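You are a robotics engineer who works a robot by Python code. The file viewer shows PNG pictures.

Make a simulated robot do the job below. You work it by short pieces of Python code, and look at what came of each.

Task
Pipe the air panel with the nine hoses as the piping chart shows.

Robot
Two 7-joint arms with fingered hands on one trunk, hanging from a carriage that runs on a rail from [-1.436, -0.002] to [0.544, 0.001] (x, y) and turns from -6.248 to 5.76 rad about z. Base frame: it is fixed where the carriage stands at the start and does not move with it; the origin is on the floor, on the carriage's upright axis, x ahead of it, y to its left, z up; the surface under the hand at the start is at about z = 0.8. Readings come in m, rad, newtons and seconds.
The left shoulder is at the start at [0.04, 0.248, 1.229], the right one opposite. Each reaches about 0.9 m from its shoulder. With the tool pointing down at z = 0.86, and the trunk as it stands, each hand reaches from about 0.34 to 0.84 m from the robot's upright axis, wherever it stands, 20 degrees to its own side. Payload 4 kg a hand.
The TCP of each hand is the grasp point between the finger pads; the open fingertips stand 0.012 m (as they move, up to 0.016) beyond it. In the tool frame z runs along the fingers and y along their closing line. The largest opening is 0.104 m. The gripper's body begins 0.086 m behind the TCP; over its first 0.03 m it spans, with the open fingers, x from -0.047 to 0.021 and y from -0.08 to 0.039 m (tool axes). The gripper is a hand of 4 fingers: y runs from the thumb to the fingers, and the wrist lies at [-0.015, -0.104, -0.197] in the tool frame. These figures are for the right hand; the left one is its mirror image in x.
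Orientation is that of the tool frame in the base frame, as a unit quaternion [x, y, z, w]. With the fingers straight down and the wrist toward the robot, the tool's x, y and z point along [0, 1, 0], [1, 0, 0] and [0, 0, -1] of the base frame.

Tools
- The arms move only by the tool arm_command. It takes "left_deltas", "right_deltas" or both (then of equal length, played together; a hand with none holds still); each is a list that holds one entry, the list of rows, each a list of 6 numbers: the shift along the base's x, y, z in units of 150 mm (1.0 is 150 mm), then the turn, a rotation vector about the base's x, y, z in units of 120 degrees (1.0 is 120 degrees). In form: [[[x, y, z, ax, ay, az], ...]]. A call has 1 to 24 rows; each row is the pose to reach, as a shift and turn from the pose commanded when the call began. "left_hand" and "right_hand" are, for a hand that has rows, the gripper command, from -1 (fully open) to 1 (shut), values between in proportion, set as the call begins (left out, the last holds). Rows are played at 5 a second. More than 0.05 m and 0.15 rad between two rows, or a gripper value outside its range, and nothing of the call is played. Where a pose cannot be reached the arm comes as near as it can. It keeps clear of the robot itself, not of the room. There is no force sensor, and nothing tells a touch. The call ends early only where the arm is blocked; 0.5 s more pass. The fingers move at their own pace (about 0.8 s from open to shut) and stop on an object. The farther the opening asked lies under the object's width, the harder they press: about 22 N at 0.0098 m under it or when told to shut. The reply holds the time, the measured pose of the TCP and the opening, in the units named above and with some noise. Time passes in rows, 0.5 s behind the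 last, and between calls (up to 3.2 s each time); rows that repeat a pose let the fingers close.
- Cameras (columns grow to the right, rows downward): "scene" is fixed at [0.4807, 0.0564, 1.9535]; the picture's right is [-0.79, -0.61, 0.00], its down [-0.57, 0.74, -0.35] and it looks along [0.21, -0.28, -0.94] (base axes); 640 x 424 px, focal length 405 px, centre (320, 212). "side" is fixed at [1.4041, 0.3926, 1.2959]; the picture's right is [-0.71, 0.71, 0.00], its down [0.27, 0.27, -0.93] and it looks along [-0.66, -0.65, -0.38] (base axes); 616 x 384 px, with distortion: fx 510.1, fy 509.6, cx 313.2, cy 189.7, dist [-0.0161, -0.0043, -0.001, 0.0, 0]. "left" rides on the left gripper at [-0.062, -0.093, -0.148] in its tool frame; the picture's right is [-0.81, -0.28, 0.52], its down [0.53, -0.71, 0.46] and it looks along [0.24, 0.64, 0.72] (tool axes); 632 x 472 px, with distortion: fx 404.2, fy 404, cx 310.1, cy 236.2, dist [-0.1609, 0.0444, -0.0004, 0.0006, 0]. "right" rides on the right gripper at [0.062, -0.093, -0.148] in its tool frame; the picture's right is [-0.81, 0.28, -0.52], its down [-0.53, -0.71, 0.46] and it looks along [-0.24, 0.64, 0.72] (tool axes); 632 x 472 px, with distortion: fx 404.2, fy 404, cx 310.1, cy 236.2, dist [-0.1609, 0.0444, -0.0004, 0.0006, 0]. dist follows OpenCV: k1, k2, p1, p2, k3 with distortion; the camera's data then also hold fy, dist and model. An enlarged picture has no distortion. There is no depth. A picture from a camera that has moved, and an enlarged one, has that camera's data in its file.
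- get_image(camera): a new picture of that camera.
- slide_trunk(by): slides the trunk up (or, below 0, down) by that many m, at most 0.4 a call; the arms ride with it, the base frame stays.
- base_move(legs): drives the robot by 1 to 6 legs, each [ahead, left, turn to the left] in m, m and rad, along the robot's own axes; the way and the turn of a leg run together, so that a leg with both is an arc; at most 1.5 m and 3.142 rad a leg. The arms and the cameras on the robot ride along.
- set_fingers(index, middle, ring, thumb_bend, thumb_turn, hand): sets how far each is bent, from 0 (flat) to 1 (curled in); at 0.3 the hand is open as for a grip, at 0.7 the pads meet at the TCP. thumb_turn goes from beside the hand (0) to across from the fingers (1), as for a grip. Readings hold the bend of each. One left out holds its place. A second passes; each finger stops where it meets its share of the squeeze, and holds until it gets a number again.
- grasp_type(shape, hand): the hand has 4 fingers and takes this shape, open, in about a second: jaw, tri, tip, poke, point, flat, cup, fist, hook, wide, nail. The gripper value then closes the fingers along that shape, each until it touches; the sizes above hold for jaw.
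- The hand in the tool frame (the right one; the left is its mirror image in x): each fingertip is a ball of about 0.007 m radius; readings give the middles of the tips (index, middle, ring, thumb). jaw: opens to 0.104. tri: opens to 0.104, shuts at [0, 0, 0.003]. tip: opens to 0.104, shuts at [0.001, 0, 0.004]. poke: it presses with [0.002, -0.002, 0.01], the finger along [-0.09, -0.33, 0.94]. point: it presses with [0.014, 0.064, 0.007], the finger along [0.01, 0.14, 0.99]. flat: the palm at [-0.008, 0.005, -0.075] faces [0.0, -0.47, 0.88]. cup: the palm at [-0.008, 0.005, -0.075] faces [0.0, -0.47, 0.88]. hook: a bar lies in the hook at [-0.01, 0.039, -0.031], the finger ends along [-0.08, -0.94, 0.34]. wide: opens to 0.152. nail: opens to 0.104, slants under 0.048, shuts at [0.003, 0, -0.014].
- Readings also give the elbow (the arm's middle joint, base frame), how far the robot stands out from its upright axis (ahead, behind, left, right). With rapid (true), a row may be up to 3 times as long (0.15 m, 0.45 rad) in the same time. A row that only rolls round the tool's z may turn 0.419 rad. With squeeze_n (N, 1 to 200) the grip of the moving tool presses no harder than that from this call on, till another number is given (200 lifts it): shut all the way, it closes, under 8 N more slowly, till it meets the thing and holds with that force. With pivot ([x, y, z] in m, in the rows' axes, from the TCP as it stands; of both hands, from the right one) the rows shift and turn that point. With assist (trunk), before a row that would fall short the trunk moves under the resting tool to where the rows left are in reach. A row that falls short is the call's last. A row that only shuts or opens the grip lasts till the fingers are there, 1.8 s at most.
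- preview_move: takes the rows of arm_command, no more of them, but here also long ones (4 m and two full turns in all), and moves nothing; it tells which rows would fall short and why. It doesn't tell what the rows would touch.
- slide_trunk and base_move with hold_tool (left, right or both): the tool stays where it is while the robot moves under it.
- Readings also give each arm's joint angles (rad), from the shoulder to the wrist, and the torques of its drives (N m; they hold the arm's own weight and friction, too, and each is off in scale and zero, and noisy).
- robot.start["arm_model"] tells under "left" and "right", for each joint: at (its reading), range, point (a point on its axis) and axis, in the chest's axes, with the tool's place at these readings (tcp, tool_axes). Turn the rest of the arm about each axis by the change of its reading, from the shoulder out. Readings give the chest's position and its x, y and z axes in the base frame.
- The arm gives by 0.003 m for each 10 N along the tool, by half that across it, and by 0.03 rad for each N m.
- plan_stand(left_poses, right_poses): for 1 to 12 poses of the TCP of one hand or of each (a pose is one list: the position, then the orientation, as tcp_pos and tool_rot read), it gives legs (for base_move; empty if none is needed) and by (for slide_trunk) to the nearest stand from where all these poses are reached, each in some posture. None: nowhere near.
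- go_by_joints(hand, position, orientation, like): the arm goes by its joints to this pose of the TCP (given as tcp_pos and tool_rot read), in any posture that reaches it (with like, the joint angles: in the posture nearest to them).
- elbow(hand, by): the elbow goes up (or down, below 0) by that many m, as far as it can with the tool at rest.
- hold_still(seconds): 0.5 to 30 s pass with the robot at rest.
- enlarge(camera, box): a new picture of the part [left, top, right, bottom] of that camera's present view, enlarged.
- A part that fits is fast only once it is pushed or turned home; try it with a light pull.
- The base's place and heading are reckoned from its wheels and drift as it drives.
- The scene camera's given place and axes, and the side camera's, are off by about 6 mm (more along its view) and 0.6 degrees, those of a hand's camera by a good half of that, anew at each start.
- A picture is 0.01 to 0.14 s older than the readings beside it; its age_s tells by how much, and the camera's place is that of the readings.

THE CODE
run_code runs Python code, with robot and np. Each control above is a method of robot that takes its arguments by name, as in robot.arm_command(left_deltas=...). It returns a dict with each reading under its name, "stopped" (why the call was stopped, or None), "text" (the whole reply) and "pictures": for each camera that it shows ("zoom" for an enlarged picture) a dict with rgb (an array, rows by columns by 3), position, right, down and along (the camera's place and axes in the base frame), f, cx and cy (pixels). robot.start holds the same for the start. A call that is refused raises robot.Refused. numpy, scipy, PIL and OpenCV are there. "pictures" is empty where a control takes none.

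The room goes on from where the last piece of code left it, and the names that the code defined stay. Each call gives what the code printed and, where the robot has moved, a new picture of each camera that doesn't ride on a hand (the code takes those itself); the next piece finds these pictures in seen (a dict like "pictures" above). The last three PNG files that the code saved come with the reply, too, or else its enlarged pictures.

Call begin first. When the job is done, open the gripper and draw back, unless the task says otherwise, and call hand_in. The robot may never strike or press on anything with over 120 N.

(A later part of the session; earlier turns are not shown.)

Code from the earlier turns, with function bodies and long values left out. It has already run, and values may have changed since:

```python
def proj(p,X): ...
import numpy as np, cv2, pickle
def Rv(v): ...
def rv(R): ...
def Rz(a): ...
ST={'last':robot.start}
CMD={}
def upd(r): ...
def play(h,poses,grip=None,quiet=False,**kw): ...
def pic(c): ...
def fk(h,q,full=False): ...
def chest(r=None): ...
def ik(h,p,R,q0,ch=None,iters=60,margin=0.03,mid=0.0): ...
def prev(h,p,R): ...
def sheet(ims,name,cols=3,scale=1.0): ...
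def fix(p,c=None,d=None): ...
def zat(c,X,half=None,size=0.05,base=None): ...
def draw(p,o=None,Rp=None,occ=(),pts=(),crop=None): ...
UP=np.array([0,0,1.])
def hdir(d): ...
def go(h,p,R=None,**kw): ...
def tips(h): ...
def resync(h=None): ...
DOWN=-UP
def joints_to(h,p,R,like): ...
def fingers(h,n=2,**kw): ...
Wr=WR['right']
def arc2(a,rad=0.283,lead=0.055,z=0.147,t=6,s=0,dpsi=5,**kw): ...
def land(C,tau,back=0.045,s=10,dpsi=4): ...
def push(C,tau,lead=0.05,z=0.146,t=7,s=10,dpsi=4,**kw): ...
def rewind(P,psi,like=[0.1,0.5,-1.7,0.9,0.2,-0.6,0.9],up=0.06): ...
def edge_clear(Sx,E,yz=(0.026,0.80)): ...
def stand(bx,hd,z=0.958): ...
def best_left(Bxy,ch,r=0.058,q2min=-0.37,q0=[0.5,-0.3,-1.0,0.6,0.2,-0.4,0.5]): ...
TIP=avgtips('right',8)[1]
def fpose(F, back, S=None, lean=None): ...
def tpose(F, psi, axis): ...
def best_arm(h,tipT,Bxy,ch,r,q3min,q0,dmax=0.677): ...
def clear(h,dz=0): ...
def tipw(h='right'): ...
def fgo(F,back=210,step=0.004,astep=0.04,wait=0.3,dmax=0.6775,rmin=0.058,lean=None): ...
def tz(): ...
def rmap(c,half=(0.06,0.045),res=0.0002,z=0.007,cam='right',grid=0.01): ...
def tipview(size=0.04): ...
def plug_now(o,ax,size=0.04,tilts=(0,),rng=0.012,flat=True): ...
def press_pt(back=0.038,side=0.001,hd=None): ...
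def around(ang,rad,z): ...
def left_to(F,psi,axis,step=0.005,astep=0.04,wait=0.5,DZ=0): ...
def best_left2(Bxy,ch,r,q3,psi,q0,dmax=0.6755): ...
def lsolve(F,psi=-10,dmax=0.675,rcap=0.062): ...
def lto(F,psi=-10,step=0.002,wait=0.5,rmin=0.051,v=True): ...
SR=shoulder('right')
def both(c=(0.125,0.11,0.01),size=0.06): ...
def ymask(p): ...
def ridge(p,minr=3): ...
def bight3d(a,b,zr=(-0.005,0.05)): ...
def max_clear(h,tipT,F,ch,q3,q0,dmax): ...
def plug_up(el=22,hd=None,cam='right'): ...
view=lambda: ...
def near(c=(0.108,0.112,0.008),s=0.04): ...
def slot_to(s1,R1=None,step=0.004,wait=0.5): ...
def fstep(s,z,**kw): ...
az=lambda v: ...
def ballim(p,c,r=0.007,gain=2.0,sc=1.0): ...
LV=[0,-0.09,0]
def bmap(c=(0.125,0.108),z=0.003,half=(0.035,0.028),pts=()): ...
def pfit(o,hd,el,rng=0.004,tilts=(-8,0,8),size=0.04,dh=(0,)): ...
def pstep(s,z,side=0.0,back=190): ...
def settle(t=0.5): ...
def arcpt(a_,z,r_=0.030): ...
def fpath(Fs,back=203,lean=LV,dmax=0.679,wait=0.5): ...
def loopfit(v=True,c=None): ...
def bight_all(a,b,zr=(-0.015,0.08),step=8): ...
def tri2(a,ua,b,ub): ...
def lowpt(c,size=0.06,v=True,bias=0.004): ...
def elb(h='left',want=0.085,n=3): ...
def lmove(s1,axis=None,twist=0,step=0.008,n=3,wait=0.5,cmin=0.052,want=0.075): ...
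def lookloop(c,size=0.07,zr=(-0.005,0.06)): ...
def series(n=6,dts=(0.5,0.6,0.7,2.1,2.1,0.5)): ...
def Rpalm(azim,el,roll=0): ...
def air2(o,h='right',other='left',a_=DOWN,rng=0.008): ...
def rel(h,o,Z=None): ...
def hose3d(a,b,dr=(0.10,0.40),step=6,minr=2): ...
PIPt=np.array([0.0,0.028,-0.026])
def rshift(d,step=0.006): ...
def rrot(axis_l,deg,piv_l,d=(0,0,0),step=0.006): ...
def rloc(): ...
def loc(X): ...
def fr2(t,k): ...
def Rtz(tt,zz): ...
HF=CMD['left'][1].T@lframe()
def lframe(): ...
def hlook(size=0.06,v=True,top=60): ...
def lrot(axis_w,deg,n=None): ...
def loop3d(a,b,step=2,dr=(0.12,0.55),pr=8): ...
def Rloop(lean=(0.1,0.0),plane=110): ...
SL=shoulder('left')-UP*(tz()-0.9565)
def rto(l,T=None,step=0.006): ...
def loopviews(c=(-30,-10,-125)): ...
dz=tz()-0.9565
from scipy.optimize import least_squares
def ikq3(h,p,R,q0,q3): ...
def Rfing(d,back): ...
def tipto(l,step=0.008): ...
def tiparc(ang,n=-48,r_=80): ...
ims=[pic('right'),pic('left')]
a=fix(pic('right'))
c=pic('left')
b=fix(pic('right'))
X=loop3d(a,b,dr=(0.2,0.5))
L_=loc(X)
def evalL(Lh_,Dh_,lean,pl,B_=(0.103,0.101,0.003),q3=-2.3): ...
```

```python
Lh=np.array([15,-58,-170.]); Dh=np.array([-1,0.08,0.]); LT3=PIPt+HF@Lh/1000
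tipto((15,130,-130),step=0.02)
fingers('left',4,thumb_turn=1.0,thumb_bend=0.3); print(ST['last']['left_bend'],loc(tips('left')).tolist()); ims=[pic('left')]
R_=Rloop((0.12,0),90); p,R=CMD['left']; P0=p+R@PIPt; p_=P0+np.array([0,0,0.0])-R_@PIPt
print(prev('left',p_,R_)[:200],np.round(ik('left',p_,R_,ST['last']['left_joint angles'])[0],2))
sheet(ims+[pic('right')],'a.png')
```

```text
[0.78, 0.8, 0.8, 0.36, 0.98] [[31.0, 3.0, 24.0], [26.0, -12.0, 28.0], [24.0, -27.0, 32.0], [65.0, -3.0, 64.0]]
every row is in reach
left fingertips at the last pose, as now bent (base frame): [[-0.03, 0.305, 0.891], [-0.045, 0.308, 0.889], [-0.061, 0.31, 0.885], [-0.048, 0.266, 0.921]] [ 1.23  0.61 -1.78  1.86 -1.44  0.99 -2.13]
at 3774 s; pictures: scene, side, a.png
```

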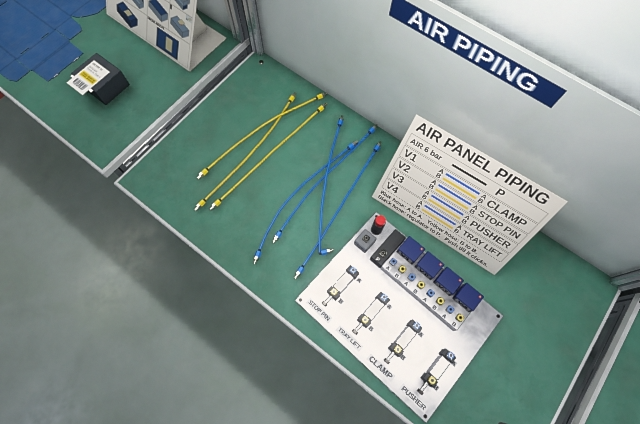

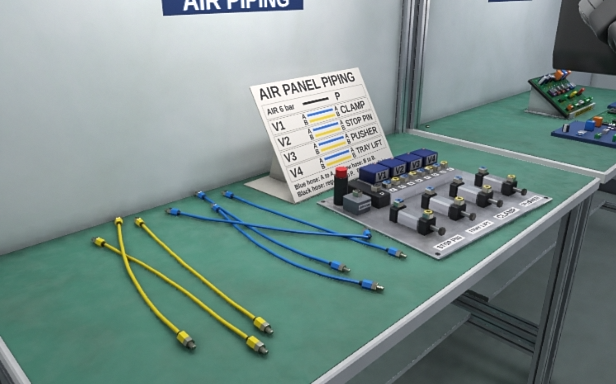

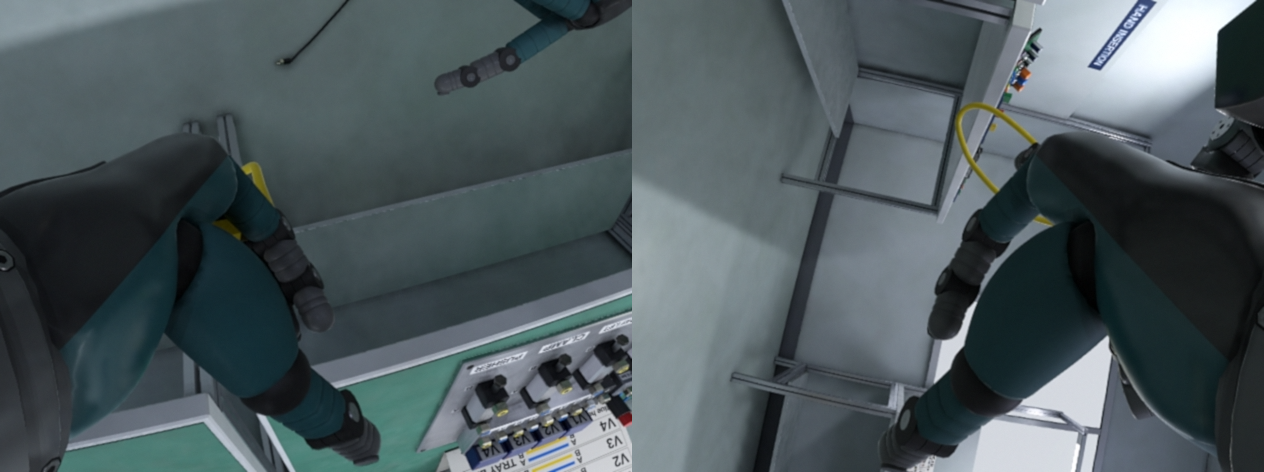

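```python
fingers('left',2,thumb_bend=0.5)
pR,RR,d=fpose(np.array([0.24,0.25,0.13+dz]),203,SR+UP*dz,[0,-0.1,0]); q,e=ik('right',pR,RR,[0.5,0.58,-2.1,1.25,0.18,-0.77,-0.12])
x,T=CMD['right']; r=go('right',x+np.array([0.06,-0.05,-0.06]),T,step=0.03)
r=joints_to('right',pR,RR,q); print(r['right_joint angles'],r['stopped'],tz())
R_=Rloop((0.12,0),90); p,R=CMD['left']; P0=p+R@PIPt
r=go('left',np.array([-0.02,0.32,0.74])-R_@PIPt,R_,step=0.015,astep=0.04); print(r['left_joint angles'],r['left_bend'])
r=go('left',np.array([0.0,0.2,0.075+dz])-R_@LT3,R_,step=0.015); settle(1); print(r['left_joint angles'],r['left_bend'],clear('left',dz),clear('right',dz),tz())
sheet([pic('left'),pic('right')],'a.png')
```

```text
[0.548, 0.654, -2.012, 1.293, 0.171, -0.792, -0.147] None 1.2605
[1.035, 0.485, -1.874, 1.602, -1.529, 0.833, -2.264] [0.78, 0.8, 0.8, 0.58, 1.0]
[0.658, 0.321, -1.981, 1.208, -1.607, 0.539, -2.447] [0.78, 0.8, 0.8, 0.58, 1.0] 0.0841 0.1058 1.2605
at 3790 s; pictures: scene, side, a.png
```

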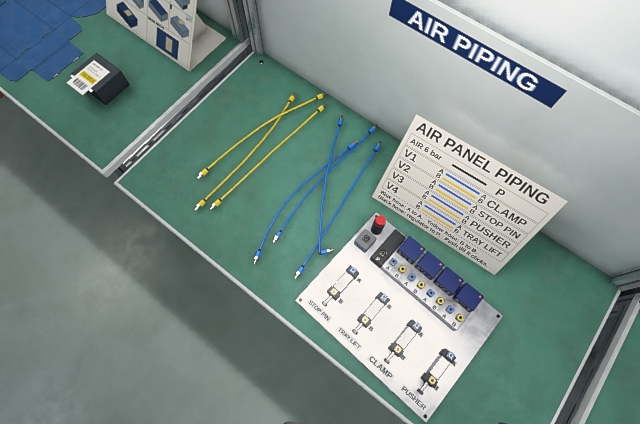

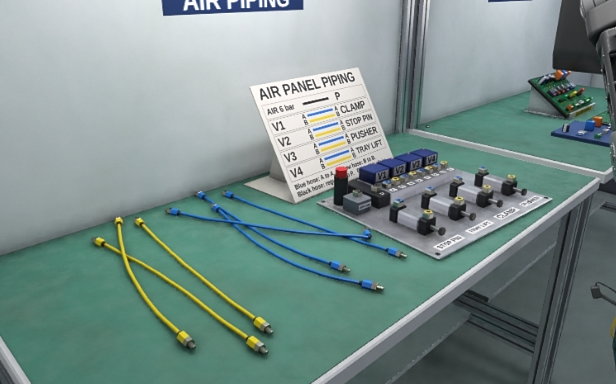

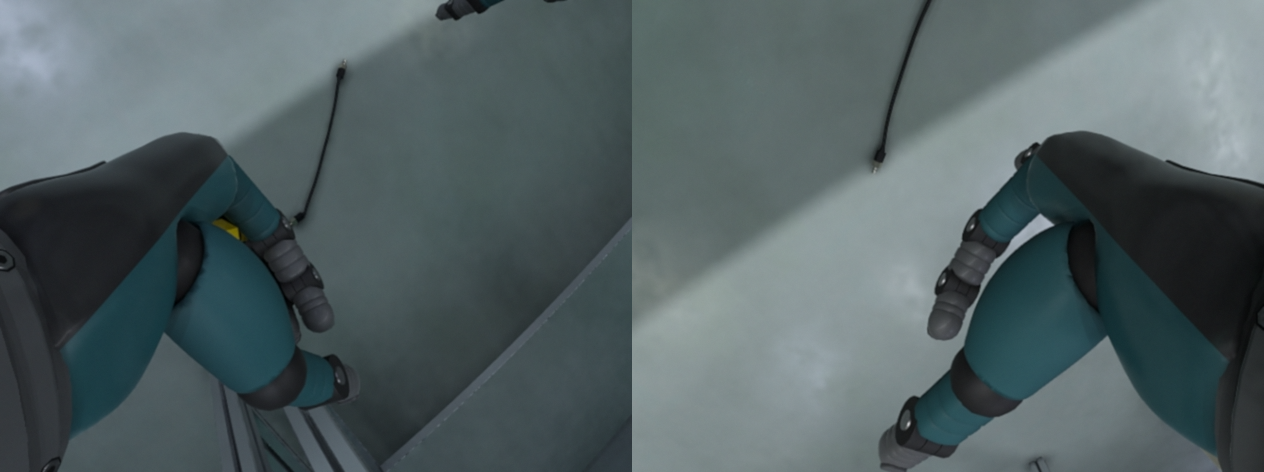

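```python
while tz()>0.9575:
    st=min(0.04,tz()-0.9565); r=upd(robot.slide_trunk(by=-float(st)))
    print(round(tz(),4),r['stopped'],clear('left'),clear('right'),end=' | ')
    if r['stopped']: break
settle(1); resync(); t0=tz(); print(t0,np.round(tipw(),3),ST['last']['left_bend'])
p,R=CMD['left']; print(np.round(p+R@LT3,3))
r=fgo([0.184,0.193,0.07],203,step=0.015,lean=[0,-0.1,0]); print(r['right_joint angles'],clear('right'))
sheet([pic('left'),pic('right')],'a.png')
```

```text
1.2205 None 0.2392 0.2473 | 1.1805 None 0.2154 0.2275 | 1.1405 None 0.1929 0.2017 | 1.1005 None 0.1706 0.1838 | 1.0605 None 0.1461 0.1606 | 1.0205 None 0.1244 0.1427 | 0.9805 None 0.1002 0.1197 | 0.9565 None 0.0871 0.1084 | 0.9564999999999999 [0.239 0.25  0.129] [0.78, 0.8, 0.8, 0.58, 1.0]
[-0.001  0.2    0.076]
[0.393, 0.426, -1.986, 0.965, 0.195, -0.639, -0.143] 0.0872
at 3803 s; pictures: scene, side, a.png
```

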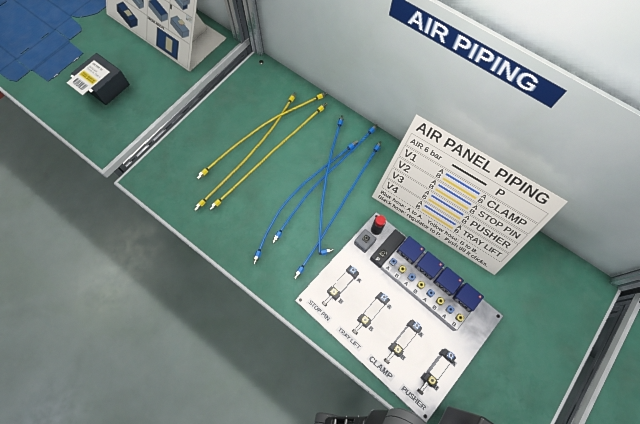

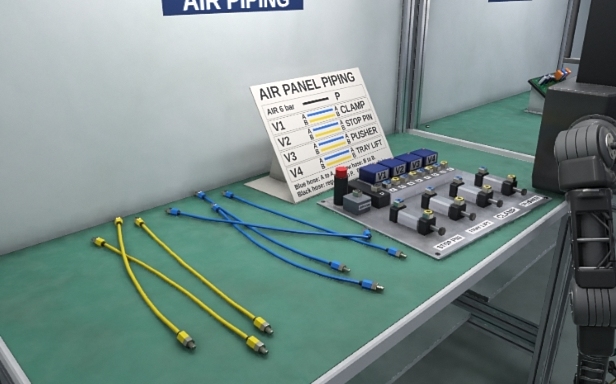

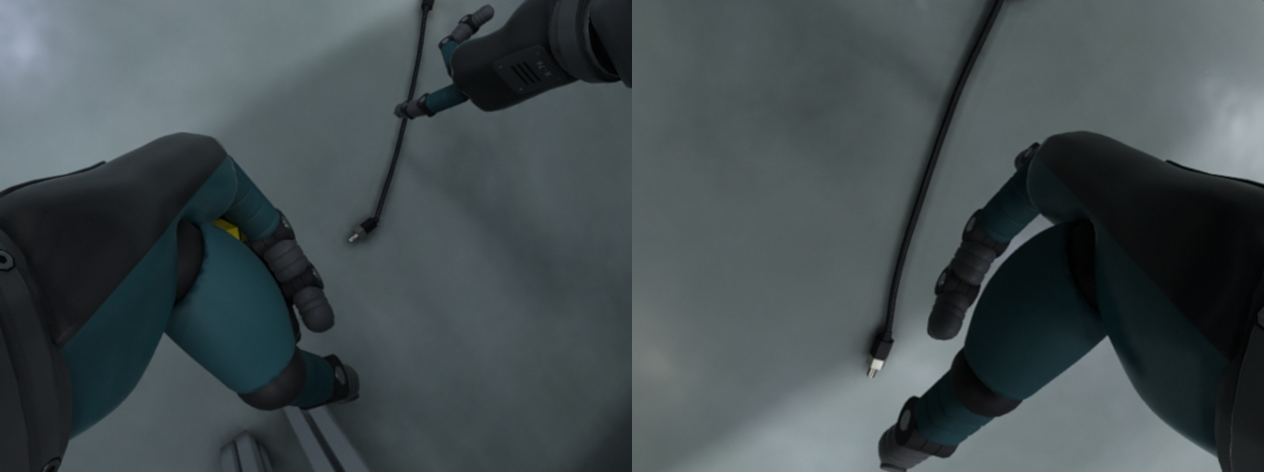

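```python
print(LV)
elb('right',0.095)
r=fgo([0.14,0.115,0.04],203,step=0.012,lean=[0,-0.1,0]); print(r['right_joint angles'],clear('right'))
im=pfit(np.array([0.0909,0.1007,0.007]),181,0,tilts=(0,),dh=(-8,0,8))
def bw():
    p,R=CMD['left']; return p+R@LT3
def bmove(B,R1=None,step=0.008,n=3,wait=0.5,cmin=0.051,want=0.07,v=True):
    p,R=CMD['left']; s0=p+R@LT3; R1=R if R1 is None else R1; w=rv(R1@R.T); B=np.array(B,float)
    N=max(1,int(np.ceil(max(np.linalg.norm(B-s0)/step,np.linalg.norm(w)/0.04))))
    poses=[(s0+(B-s0)*k/N-Rv(w*k/N)@R@LT3,Rv(w*k/N)@R) for k in range(1,N+1)]
    t=prev('left',*poses[-1])
    if not t.startswith('every'): print(t[:400]); raise RuntimeError('reach')
    for i in range(0,N,n):
        if clear('left')<want and ST['last']['left_joint angles'][2]>-2.3: upd(robot.elbow(hand='left',by=0.015))
        r=play('left',poses[i:i+n])
        if r['bad'] or tz()<t0-0.0015 or clear('left')<cmin:
            print('STOP',clear('left'),tz(),r['left_joint angles']); upd(robot.elbow(hand='left',by=0.015)); raise RuntimeError('left')
    if wait: settle(wait)
    if v: print('bight',np.round(bw(),4),'clear',clear('left'),tz(),ST['last']['left_joint angles'],ST['last']['left_joint torques'][:2],ST['last']['left_bend'][:3])
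bmove([0.05,0.135,0.035],step=0.015)
sheet([im,pic('left'),pic('right')],'a.png')
```

```text
[0, -0.09, 0]
[0.34, 0.239, -2.189, 0.777, 0.286, -0.529, -0.01] 0.0767
plug [0.0891 0.1008 0.0052] hd 180.8 rise 1.8 score 0.6 rear [0.1151 0.1012 0.0044] tip [0.1394 0.1142 0.042 ] off [ 0.0006  0.0008 -0.002 ]
bight [0.05  0.135 0.035] clear 0.0665 0.9564999999999999 [0.517, 0.152, -2.023, 1.025, -1.691, 0.449, -2.372] [7.46, -1.62] [0.78, 0.8, 0.8]
at 3811 s; pictures: scene, side, a.png
```

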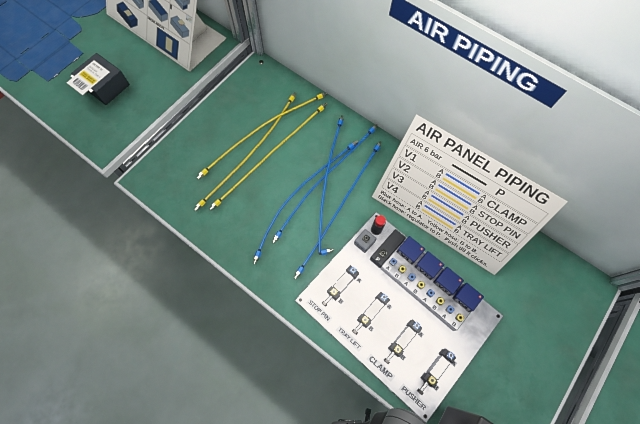

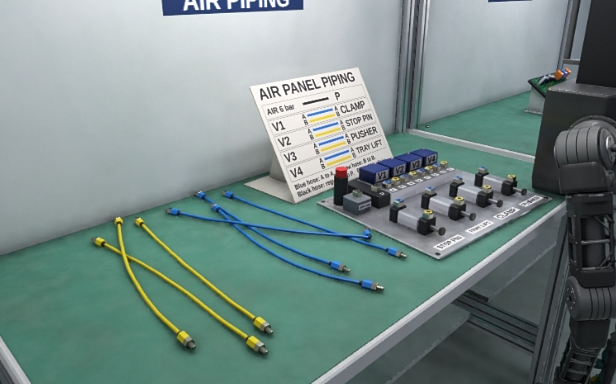

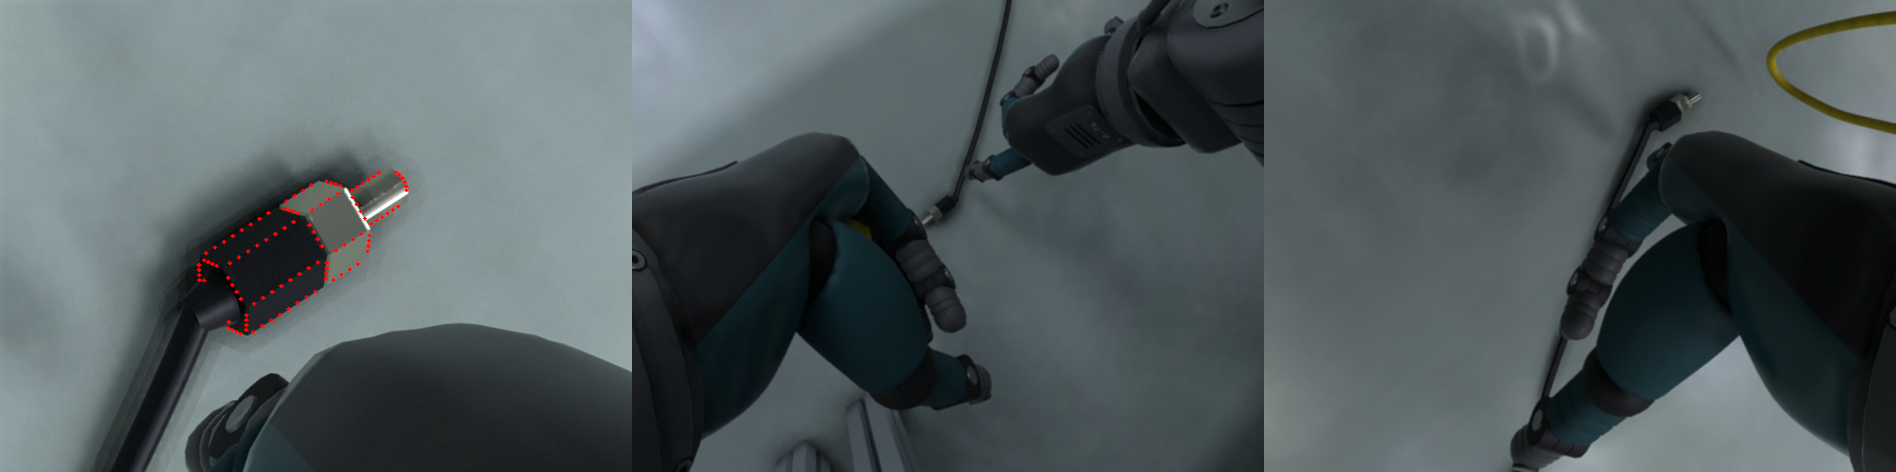

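```python
def toolcam(a):
    p,R=CMD['left']; q=dict(a); q['position']=R.T@(np.array(a['position'])-p)
    for k in('right','down','along'): q[k]=R.T@np.array(a[k])
    return q
V=[]
for B_ in [(0.05,0.135,0.035),(0.095,0.15,0.045),(0.055,0.105,0.025)]:
    bmove(B_,step=0.012,wait=1.5); V.append(toolcam(zat('right',bw()+[0,0,0.02],size=0.05)))
Xs=np.vstack([hose3d(V[0],V[1],dr=(0.2,0.4),step=6)[:,:3],hose3d(V[2],V[1],dr=(0.2,0.4),step=6)[:,:3]])
p,R=CMD['left']; D_=(Xs-LT3)@R.T*1000; D_=D_[np.linalg.norm(D_,axis=1)<70]; print(np.round(D_[np.argsort(D_[:,1])][::6]).astype(int).tolist())
sheet([draw(v,pts=list(Xs[::3])+[LT3]) for v in V],'a.png')
```

```text
bight [0.05  0.135 0.035] clear 0.0776 0.9564999999999999 [0.597, 0.105, -2.192, 1.026, -1.538, 0.361, -2.361] [7.23, -2.02] [0.78, 0.8, 0.8]
bight [0.095 0.15  0.045] clear 0.0751 0.9564999999999999 [0.565, 0.021, -2.1, 0.946, -1.593, 0.447, -2.339] [7.26, -2.97] [0.78, 0.8, 0.8]
bight [0.055 0.105 0.025] clear 0.0685 0.9564999999999999 [0.536, 0.094, -2.189, 1.005, -1.641, 0.337, -2.29] [6.21, -1.77] [0.78, 0.8, 0.8]
[[15, -45, 45], [-9, -43, 42], [-11, -43, 35], [-13, -42, 28], [-13, -42, 26], [-13, -42, 20], [-12, -41, 16], [-18, -40, 32], [19, -40, 50], [-16, -39, 5], [6, -38, 30], [1, -37, 22], [-4, -36, 15], [-43, -35, 17], [-25, -34, -12], [-24, -33, -13], [-23, -32, -12], [-12, -30, 1], [-35, -29, -26], [-15, -28, -3], [-17, -26, -5], [-18, -23, -6], [-19, -18, -5], [-17, -14, 1], [-21, -9, 0], [-26, -5, -3], [-28, -1, -2], [-31, 3, -1]]
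at 3822 s; pictures: scene, side, a.png
```

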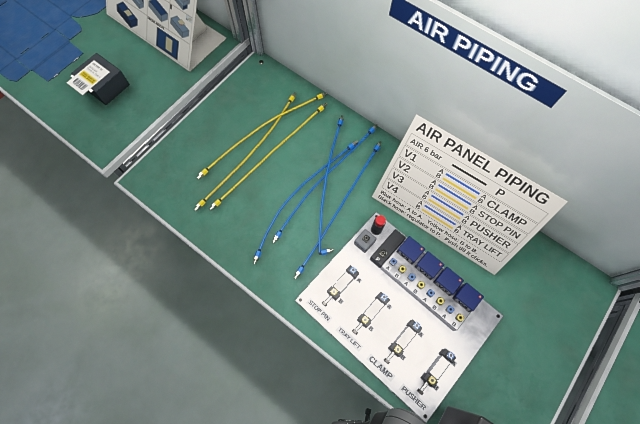

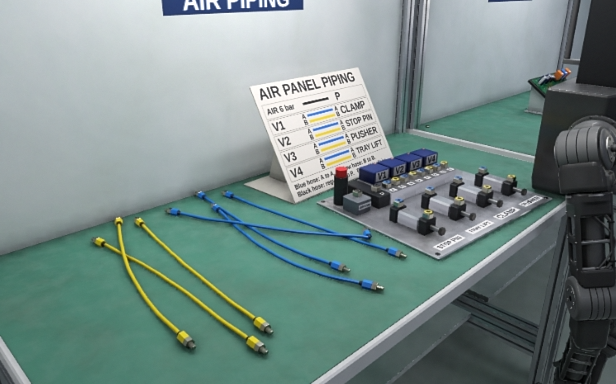

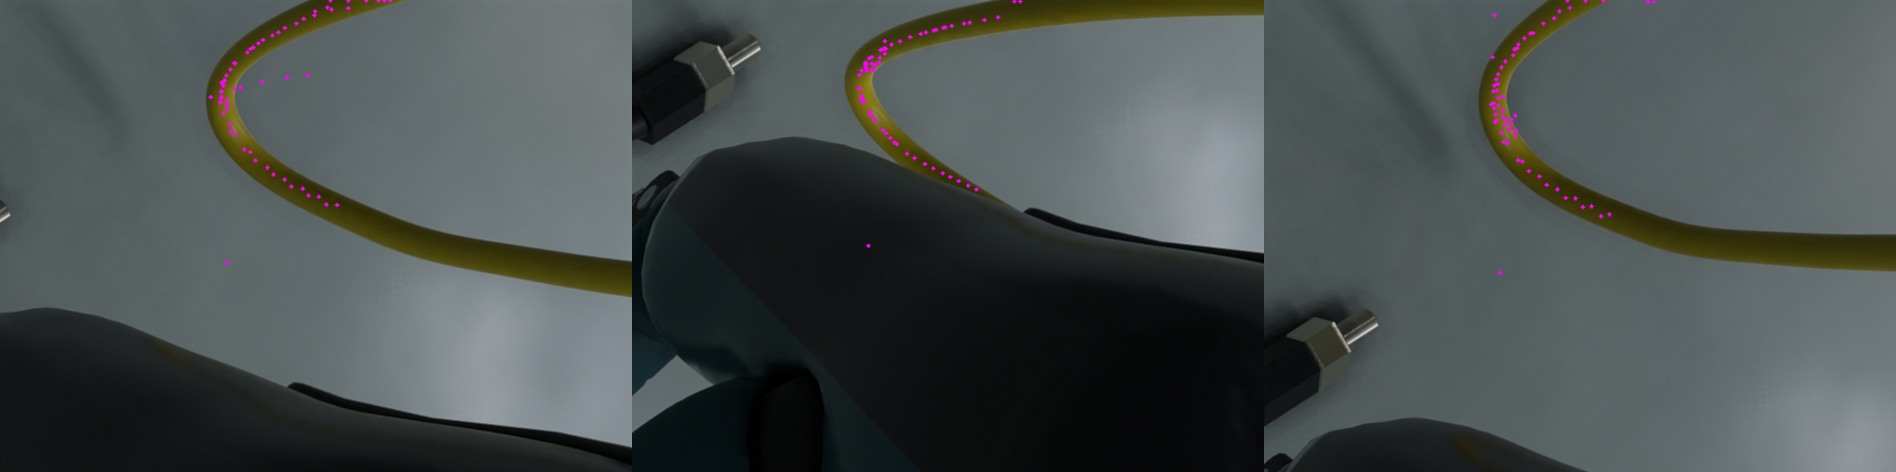

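```python
from scipy.spatial import cKDTree
p,R=CMD['left']; LT3=LT3+R.T@np.array([-0.02,-0.022,-0.003]); V=[]
def lview(size=0.055):
    a=zat('right',bw()+[0,0,0.012],size=size); p,R=CMD['left']; q=dict(a); q['position']=np.array(a['position'])-(p+R@LT3); q['P']=ridge(a)[0][::3]; return q
def bcurve(v,s):
    t=hdir(v[3]); nn=np.cross(t,UP); u=UP*np.cos(v[4])+nn*np.sin(v[4]); s=np.asarray(s)[:,None]
    return np.array(v[:3])/1000+(t*s+u*(v[5]*s**2/100+v[6]*s**3/1e4+v[7]*s**4/1e5)+nn*v[8]*s**3/1e4)/1000
def bfit(V,v0=(0,0,0,95,0,2.5,0,2,0),hmax=0.035):
    ss=np.linspace(-36,36,241); v=np.r_[v0,np.zeros(2*len(V))]
    for it in range(4):
        C_=bcurve(v,ss); ok=C_[:,2]-v[2]/1000<hmax; sel=[]
        for q in V:
            uv=proj(q,C_[ok]); d,i=cKDTree(uv).query(q['P']); sel.append(q['P'][(i>0)&(i<ok.sum()-1)&(d<(80,40,20,12)[it])])
        def res(v):
            C_=bcurve(v,ss); o=[]
            for k,(q,P_) in enumerate(zip(V,sel)):
                sc=np.linalg.norm(q['position'])/q['f']*1000; uv=proj(q,C_)+v[9+2*k:11+2*k]/sc; d,i=cKDTree(uv).query(P_); i=np.clip(i,0,len(ss)-2)
                tn=uv[i+1]-uv[i]; tn/=np.linalg.norm(tn,axis=1)[:,None]; e=(P_-uv[i]); o+=[(e[:,0]*tn[:,1]-e[:,1]*tn[:,0])*sc/0.3*np.sqrt(20/max(len(P_),20)),v[9+2*k:11+2*k]/0.8]
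            return np.concatenate(o+[[v[8]/3]])
        s=least_squares(res,v,loss='soft_l1'); v=s.x
    cov=np.linalg.inv(s.jac.T@s.jac); print('bight',np.round(v[:9],2),'sd',np.round(np.sqrt(np.diag(cov))[:5],2),'offs',np.round(v[9:],1)); return v
for B_ in [(0.06,0.085,0.03),(-0.01,0.12,0.035),(0.03,0.17,0.035)]:
    bmove(B_,step=0.012,wait=1.5,v=False); V.append(lview())
r=fgo([0.23,0.16,0.06],203,step=0.015,lean=[0,-0.1,0]); V.append(lview())
bmove((0.09,0.11,0.04),step=0.012,wait=1.5); V.append(lview())
v=bfit(V)
sheet([draw(q,pts=list(bcurve(v,np.arange(-28,29,4)))) for q in V],'a.png')
```

```text
bight [0.09 0.11 0.04] clear 0.0698 0.9564999999999999 [0.522, -0.007, -2.086, 0.923, -1.662, 0.447, -2.292] [6.66, -3.39] [0.78, 0.8, 0.8]
bight [ -3.08   9.07  -4.04 121.36   0.37   5.62  50.51  13.47   5.23] sd [1.74 0.8  2.14 1.02 0.01] offs [ 0.1 -0.4  0.9  0.9 -0.1  0.1 -0.7  0.2 -0.1 -1.5]
at 3840 s; pictures: scene, side, a.png
```

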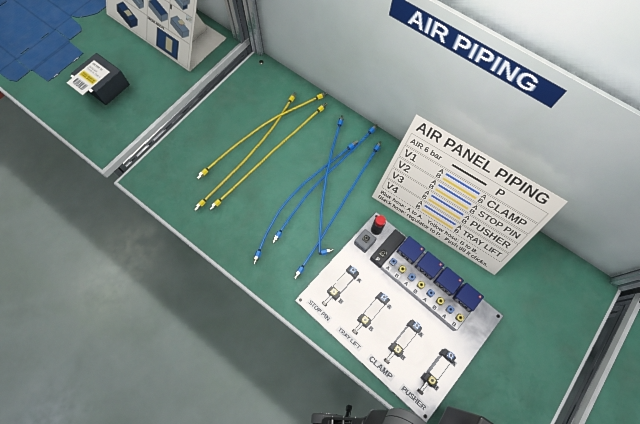

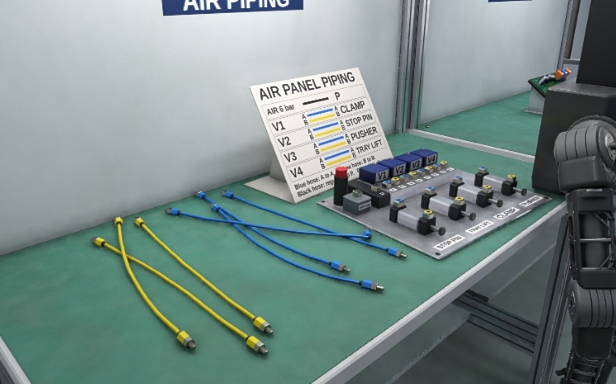

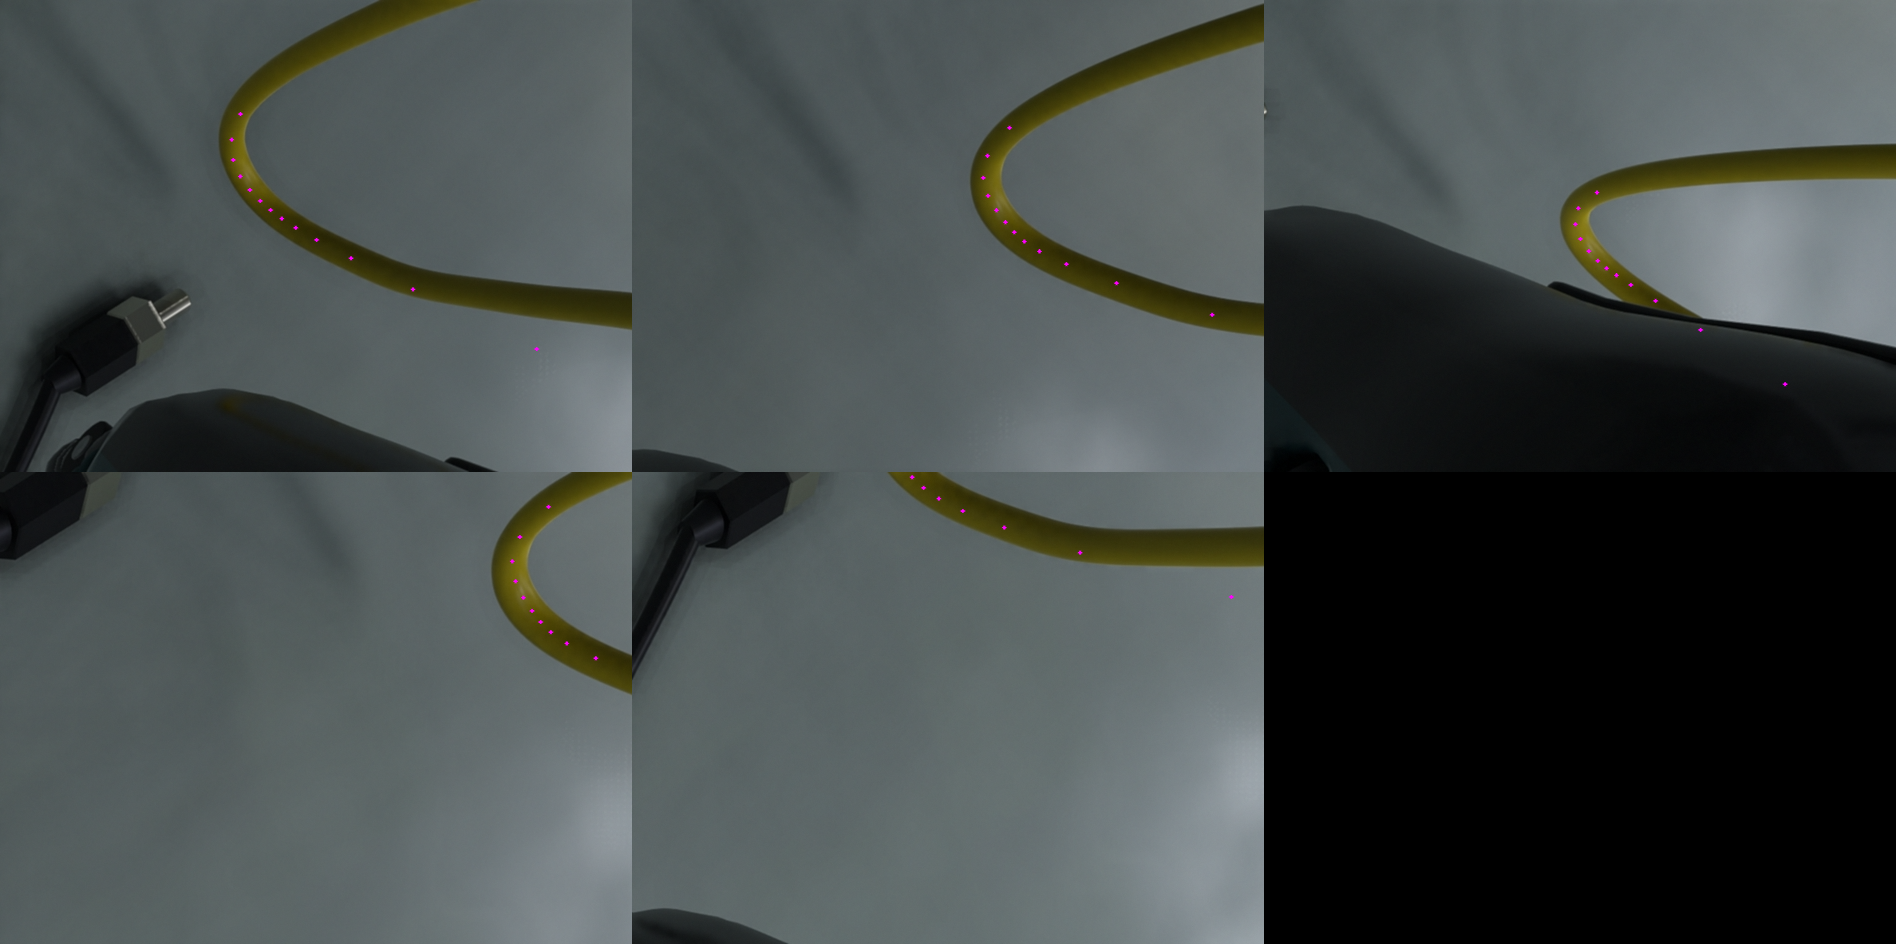

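```python
from scipy.interpolate import CubicSpline
RB=CMD['left'][1].copy()
def lview(size=0.06):
    a=zat('right',bw()+[-0.005,0,0.025],size=size); p,R=CMD['left']; W=RB@R.T; q=dict(a); q['position']=W@(np.array(a['position'])-(p+R@LT3))
    for k in('right','down','along'): q[k]=W@np.array(a[k])
    q['P']=ridge(a)[0][::3]; return q
r=fgo([0.19,0.11,0.05],203,step=0.015,lean=[0,-0.1,0]); V2=[]
bmove((0.05,0.15,0.045),Rz(35)@RB,step=0.012,wait=2); V2.append(lview())
bmove((0.05,0.15,0.045),RB,step=0.012,wait=2); V2.append(lview())
bmove((0.05,0.15,0.045),Rz(-30)@RB,step=0.012,wait=2); V2.append(lview())
sheet(V2,'a.png')
```

```text
bight [0.05  0.15  0.045] clear 0.0649 0.9564999999999999 [0.511, 0.225, -2.065, 1.18, -2.777, 0.251, -0.789] [6.37, -1.24] [0.78, 0.8, 0.8]
bight [0.05  0.15  0.045] clear 0.0812 0.9564999999999999 [0.62, 0.072, -2.119, 0.983, -1.492, 0.447, -2.421] [8.32, -2.71] [0.78, 0.8, 0.8]
bight [0.05  0.15  0.045] clear 0.0719 0.9564999999999999 [0.515, -0.126, -1.892, 0.634, -1.578, 0.876, -3.004] [8.24, -4.66] [0.78, 0.8, 0.8]
at 3869 s; pictures: scene, side, a.png
```

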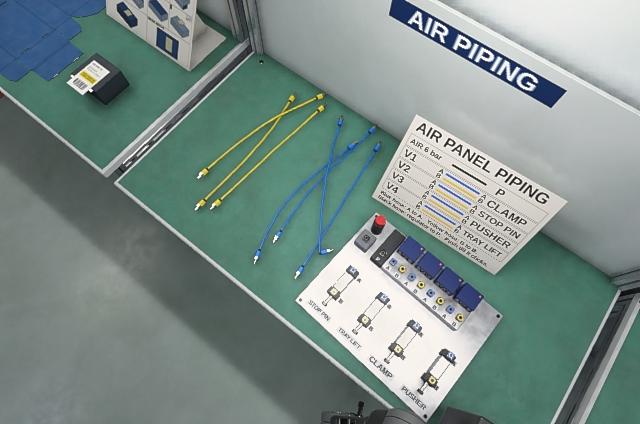

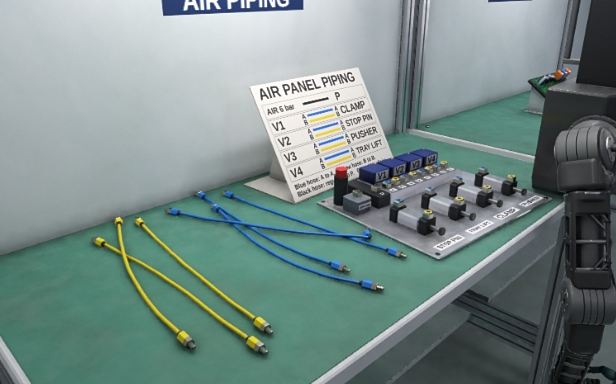

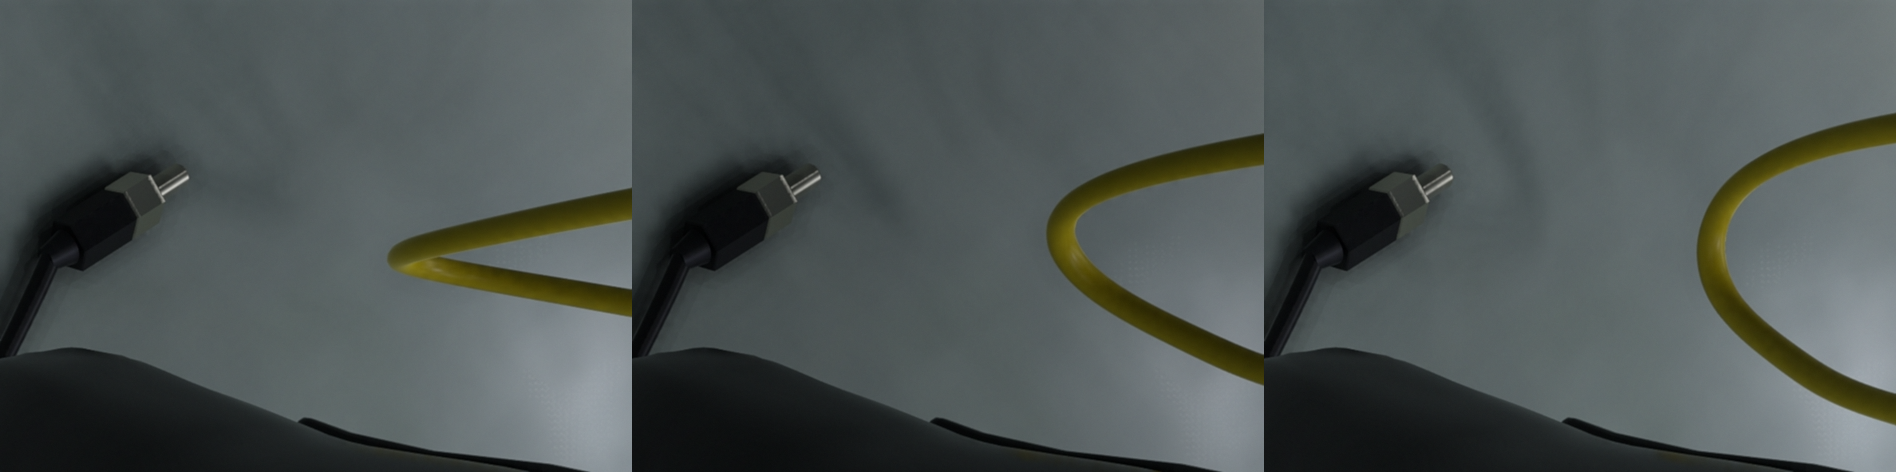

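```python
bmove((0.05,0.15,0.045),RB,step=0.012,wait=1)
def sfit(V,K0,its=(90,50,25,14)):
    n=len(K0); tt=np.linspace(0,n-1,260); Bm=CubicSpline(np.arange(n),np.eye(n))(tt); v=np.r_[K0.ravel(),np.zeros(2*len(V))]
    for lim in its:
        C_=Bm@v[:3*n].reshape(n,3)/1000; sel=[]
        for q in V:
            d,i=cKDTree(proj(q,C_)).query(q['P']); sel.append(q['P'][(i>0)&(i<len(tt)-1)&(d<lim)])
        def res(v):
            K=v[:3*n].reshape(n,3); C_=Bm@K/1000; o=[]
            for k,(q,P_) in enumerate(zip(V,sel)):
                sc=np.linalg.norm(q['position'])/q['f']*1000; of=v[3*n+2*k:3*n+2*k+2]; uv=proj(q,C_)+of/sc; d,i=cKDTree(uv).query(P_); i=np.clip(i,0,len(tt)-2)
                tn=uv[i+1]-uv[i]; tn/=np.linalg.norm(tn,axis=1)[:,None]; e=(P_-uv[i]); o+=[(e[:,0]*tn[:,1]-e[:,1]*tn[:,0])*sc/0.3*np.sqrt(25/max(len(P_),25)),of/0.8]
            return np.concatenate(o+[(np.linalg.norm(np.diff(K,axis=0),axis=1)-13)/0.5,np.diff(K,3,axis=0).ravel()/3,[(K[0,2]-K[-1,2])/5]])
        s=least_squares(res,v,loss='soft_l1',max_nfev=40); v=s.x
    K=v[:3*n].reshape(n,3); C_=Bm@K; i=C_[:,2].argmin(); print('low',np.round(C_[i],1),'tangent',az(C_[i+3]-C_[i-3]),'cost',round(s.cost,1),'offs',np.round(v[3*n:],1)); return K,C_,C_[i]
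s_=np.array([-27,-25,-20,-12,0,12,20,25,27.]); h_=np.array([40,27,15,5,0,5,15,27,40.])
K0=np.outer(s_,hdir(112))+np.outer(h_,[-0.05,0,1])
K,C_,low=sfit(V+V2,K0); print(np.round(K,1))
sheet([draw(q,pts=list(C_[::12]/1000)) for q in (V[:3]+V2)],'a.png')
```

```text
bight [0.05  0.15  0.045] clear 0.0728 0.9564999999999999 [0.539, 0.105, -1.955, 0.97, -1.642, 0.529, -2.435] [7.77, -2.69] [0.78, 0.8, 0.8]
low [ 0.2 -2.7 -5.5] tangent 100.4 cost 129.3 offs [-0.   0.1  0.7  1.7 -0.2  0.5 -0.9  1.1 -0.2 -0.4 -2.5  0.   1.4 -0.8
  3.4 -0.3]
[[  7.3 -20.6  27.3]
 [  7.5 -19.2  14.3]
 [  5.3 -13.9   2.6]
 [  0.7  -4.9  -5.2]
 [ -0.5   5.7  -2.5]
 [ -1.1  15.3   6.2]
 [ -0.3  22.5  17. ]
 [  0.7  28.8  28.3]
 [  1.8  33.5  40.3]]
at 3876 s; pictures: scene, side, a.png
```

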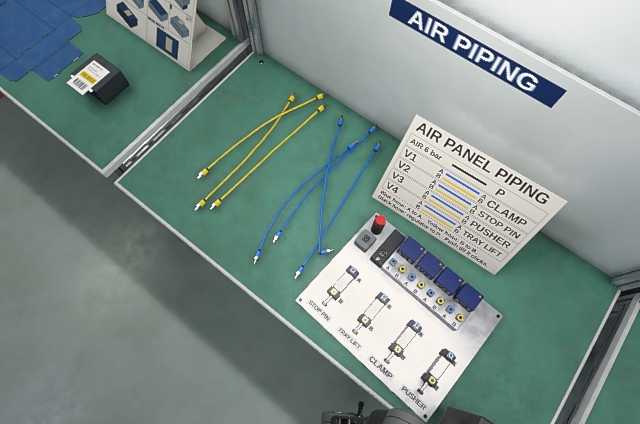

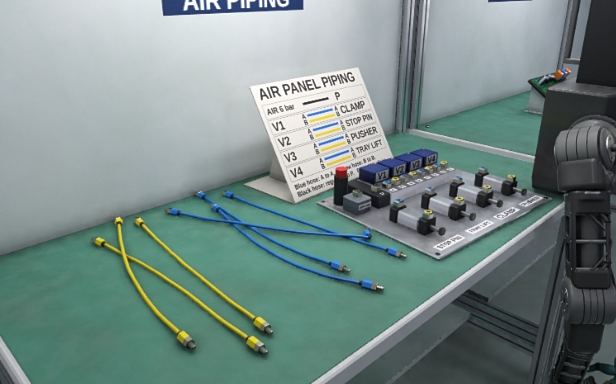

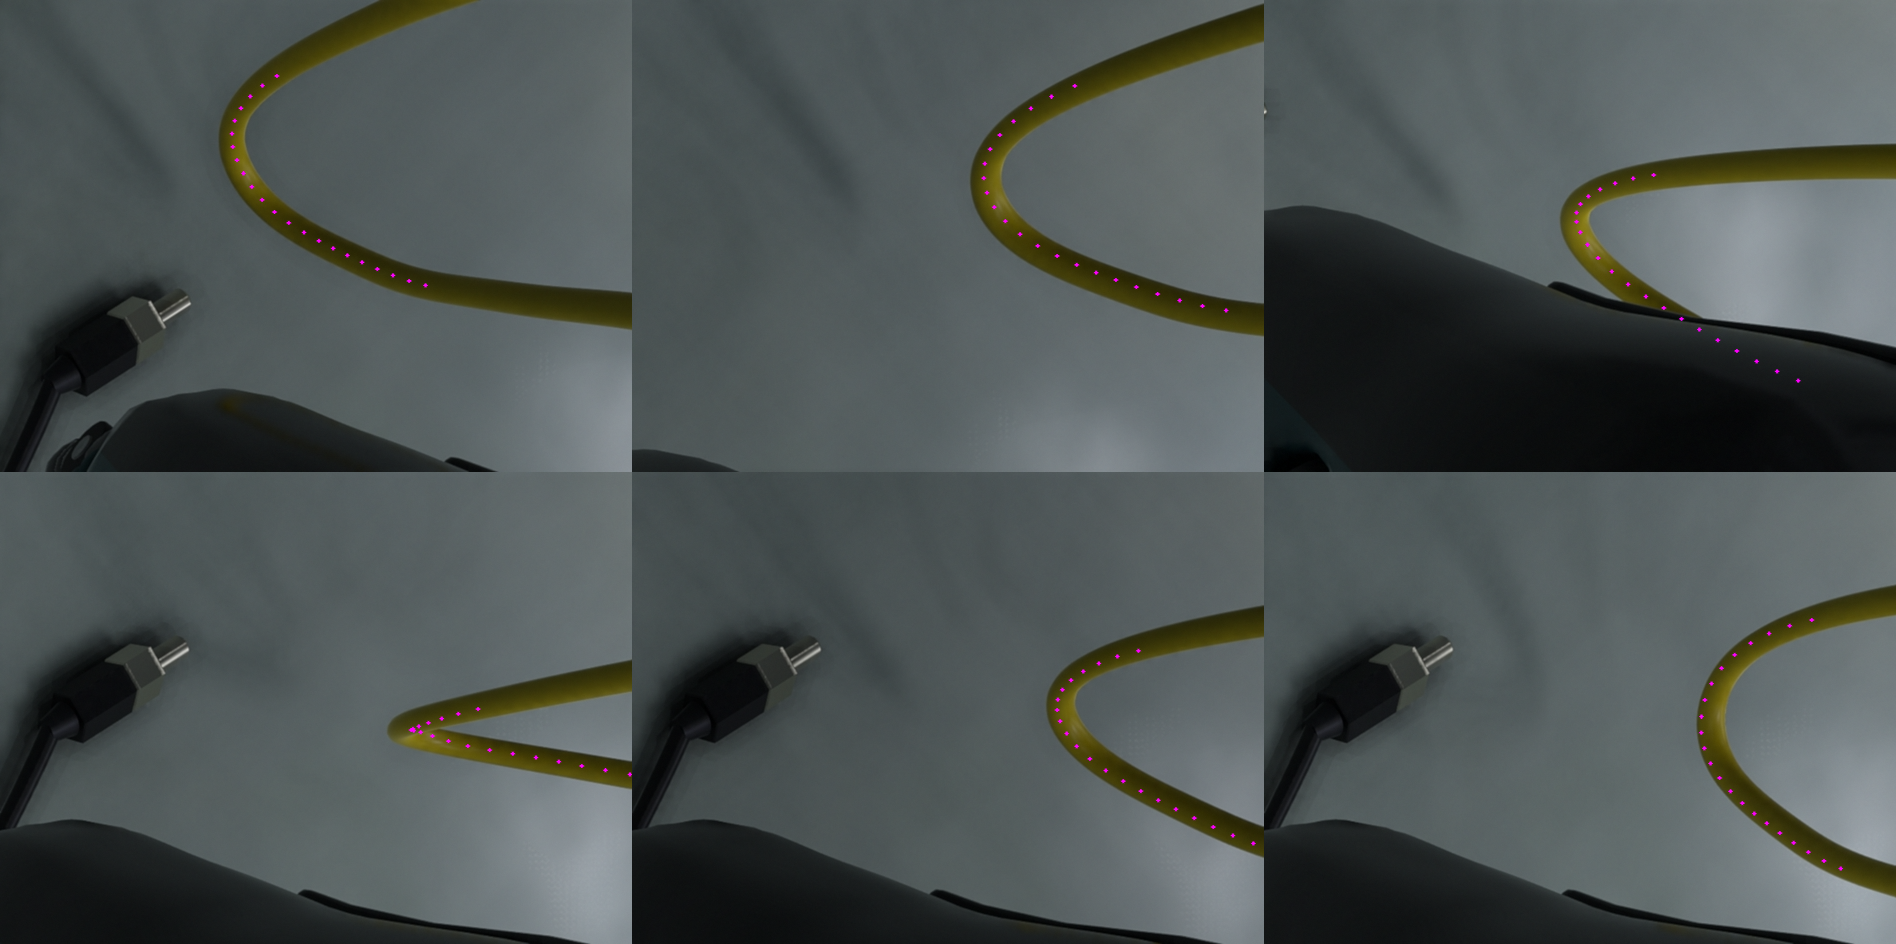

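```python
LT3=LT3+RB.T@low/1000; LOOPC=(C_-low)/1000@RB   # in the left tool frame, from the lowest point
def btrack(size=0.04,hmax=0.018,c=None,a=None,zfix=None):
    p,R=CMD['left']; B=p+R@LT3; a=a or zat('right',(B+[0,0,0.008]) if c is None else c,size=size); P_=ridge(a)[0]; Cw=LOOPC@R.T; Cw=Cw[Cw[:,2]<hmax]
    if zfix is not None: B=np.r_[B[:2],zfix]
    d=np.zeros(2)
    for lim in (120,60,25,12):
        uv=proj(a,B+np.r_[d,0]/1000+Cw); dd,i=cKDTree(uv).query(P_); S_=P_[(i>0)&(i<len(Cw)-1)&(dd<lim)]
        if len(S_)<5: return None,a
        def res(d):
            uv=proj(a,B+np.r_[d,0]/1000+Cw); dd,i=cKDTree(uv).query(S_); i=np.clip(i,0,len(Cw)-2); tn=uv[i+1]-uv[i]; tn/=np.linalg.norm(tn,axis=1)[:,None]; e=S_-uv[i]; return e[:,0]*tn[:,1]-e[:,1]*tn[:,0]
        d=least_squares(res,d,loss='soft_l1',diff_step=None,x_scale=1.0).x
    ST['B']=B+np.r_[d,0]/1000; ST['Bim']=np.clip(draw(a,pts=list((ST['B']+Cw)[::12]))*1.5,0,255); return d,a
r=fgo([0.134,0.106,0.028],203,step=0.012,lean=LV); print(clear('right'),r['right_joint angles'])
ims=[]
for z_ in (0.014,0.011,0.008,0.006,0.004,0.002,0.0):
    bmove((0.06,0.101,z_),step=0.008,wait=1.0,v=(z_ in(0.014,0.0))); d,a=btrack(); print(z_,np.round(d,2),np.round(bw(),4)); ims.append(ST['Bim'])
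sheet(ims[1:],'a.png')
```

```text
0.066 [0.257, 0.187, -2.082, 0.625, 0.283, -0.471, -0.11]
bight [0.06  0.101 0.014] clear 0.074 0.9564999999999999 [0.569, -0.028, -2.285, 0.88, -1.349, 0.325, -2.456] [6.95, -2.95] [0.78, 0.8, 0.8]
0.014 [-1.55  6.18] [0.06  0.101 0.014]
0.011 [1.06 1.14] [0.06  0.101 0.011]
0.008 [ 5.29 -0.53] [0.06  0.101 0.008]
0.006 [2.4  4.96] [0.06  0.101 0.006]
0.004 [ 1.05 10.6 ] [0.06  0.101 0.004]
0.002 [0.77 8.98] [0.06  0.101 0.002]
bight [0.06  0.101 0.   ] clear 0.0669 0.9564999999999999 [0.515, -0.061, -2.267, 0.761, -1.222, 0.344, -2.621] [6.41, -3.84] [0.78, 0.8, 0.81]
0.0 [-1.36 12.86] [0.06  0.101 0.   ]
at 3898 s; pictures: scene, side, a.png
```

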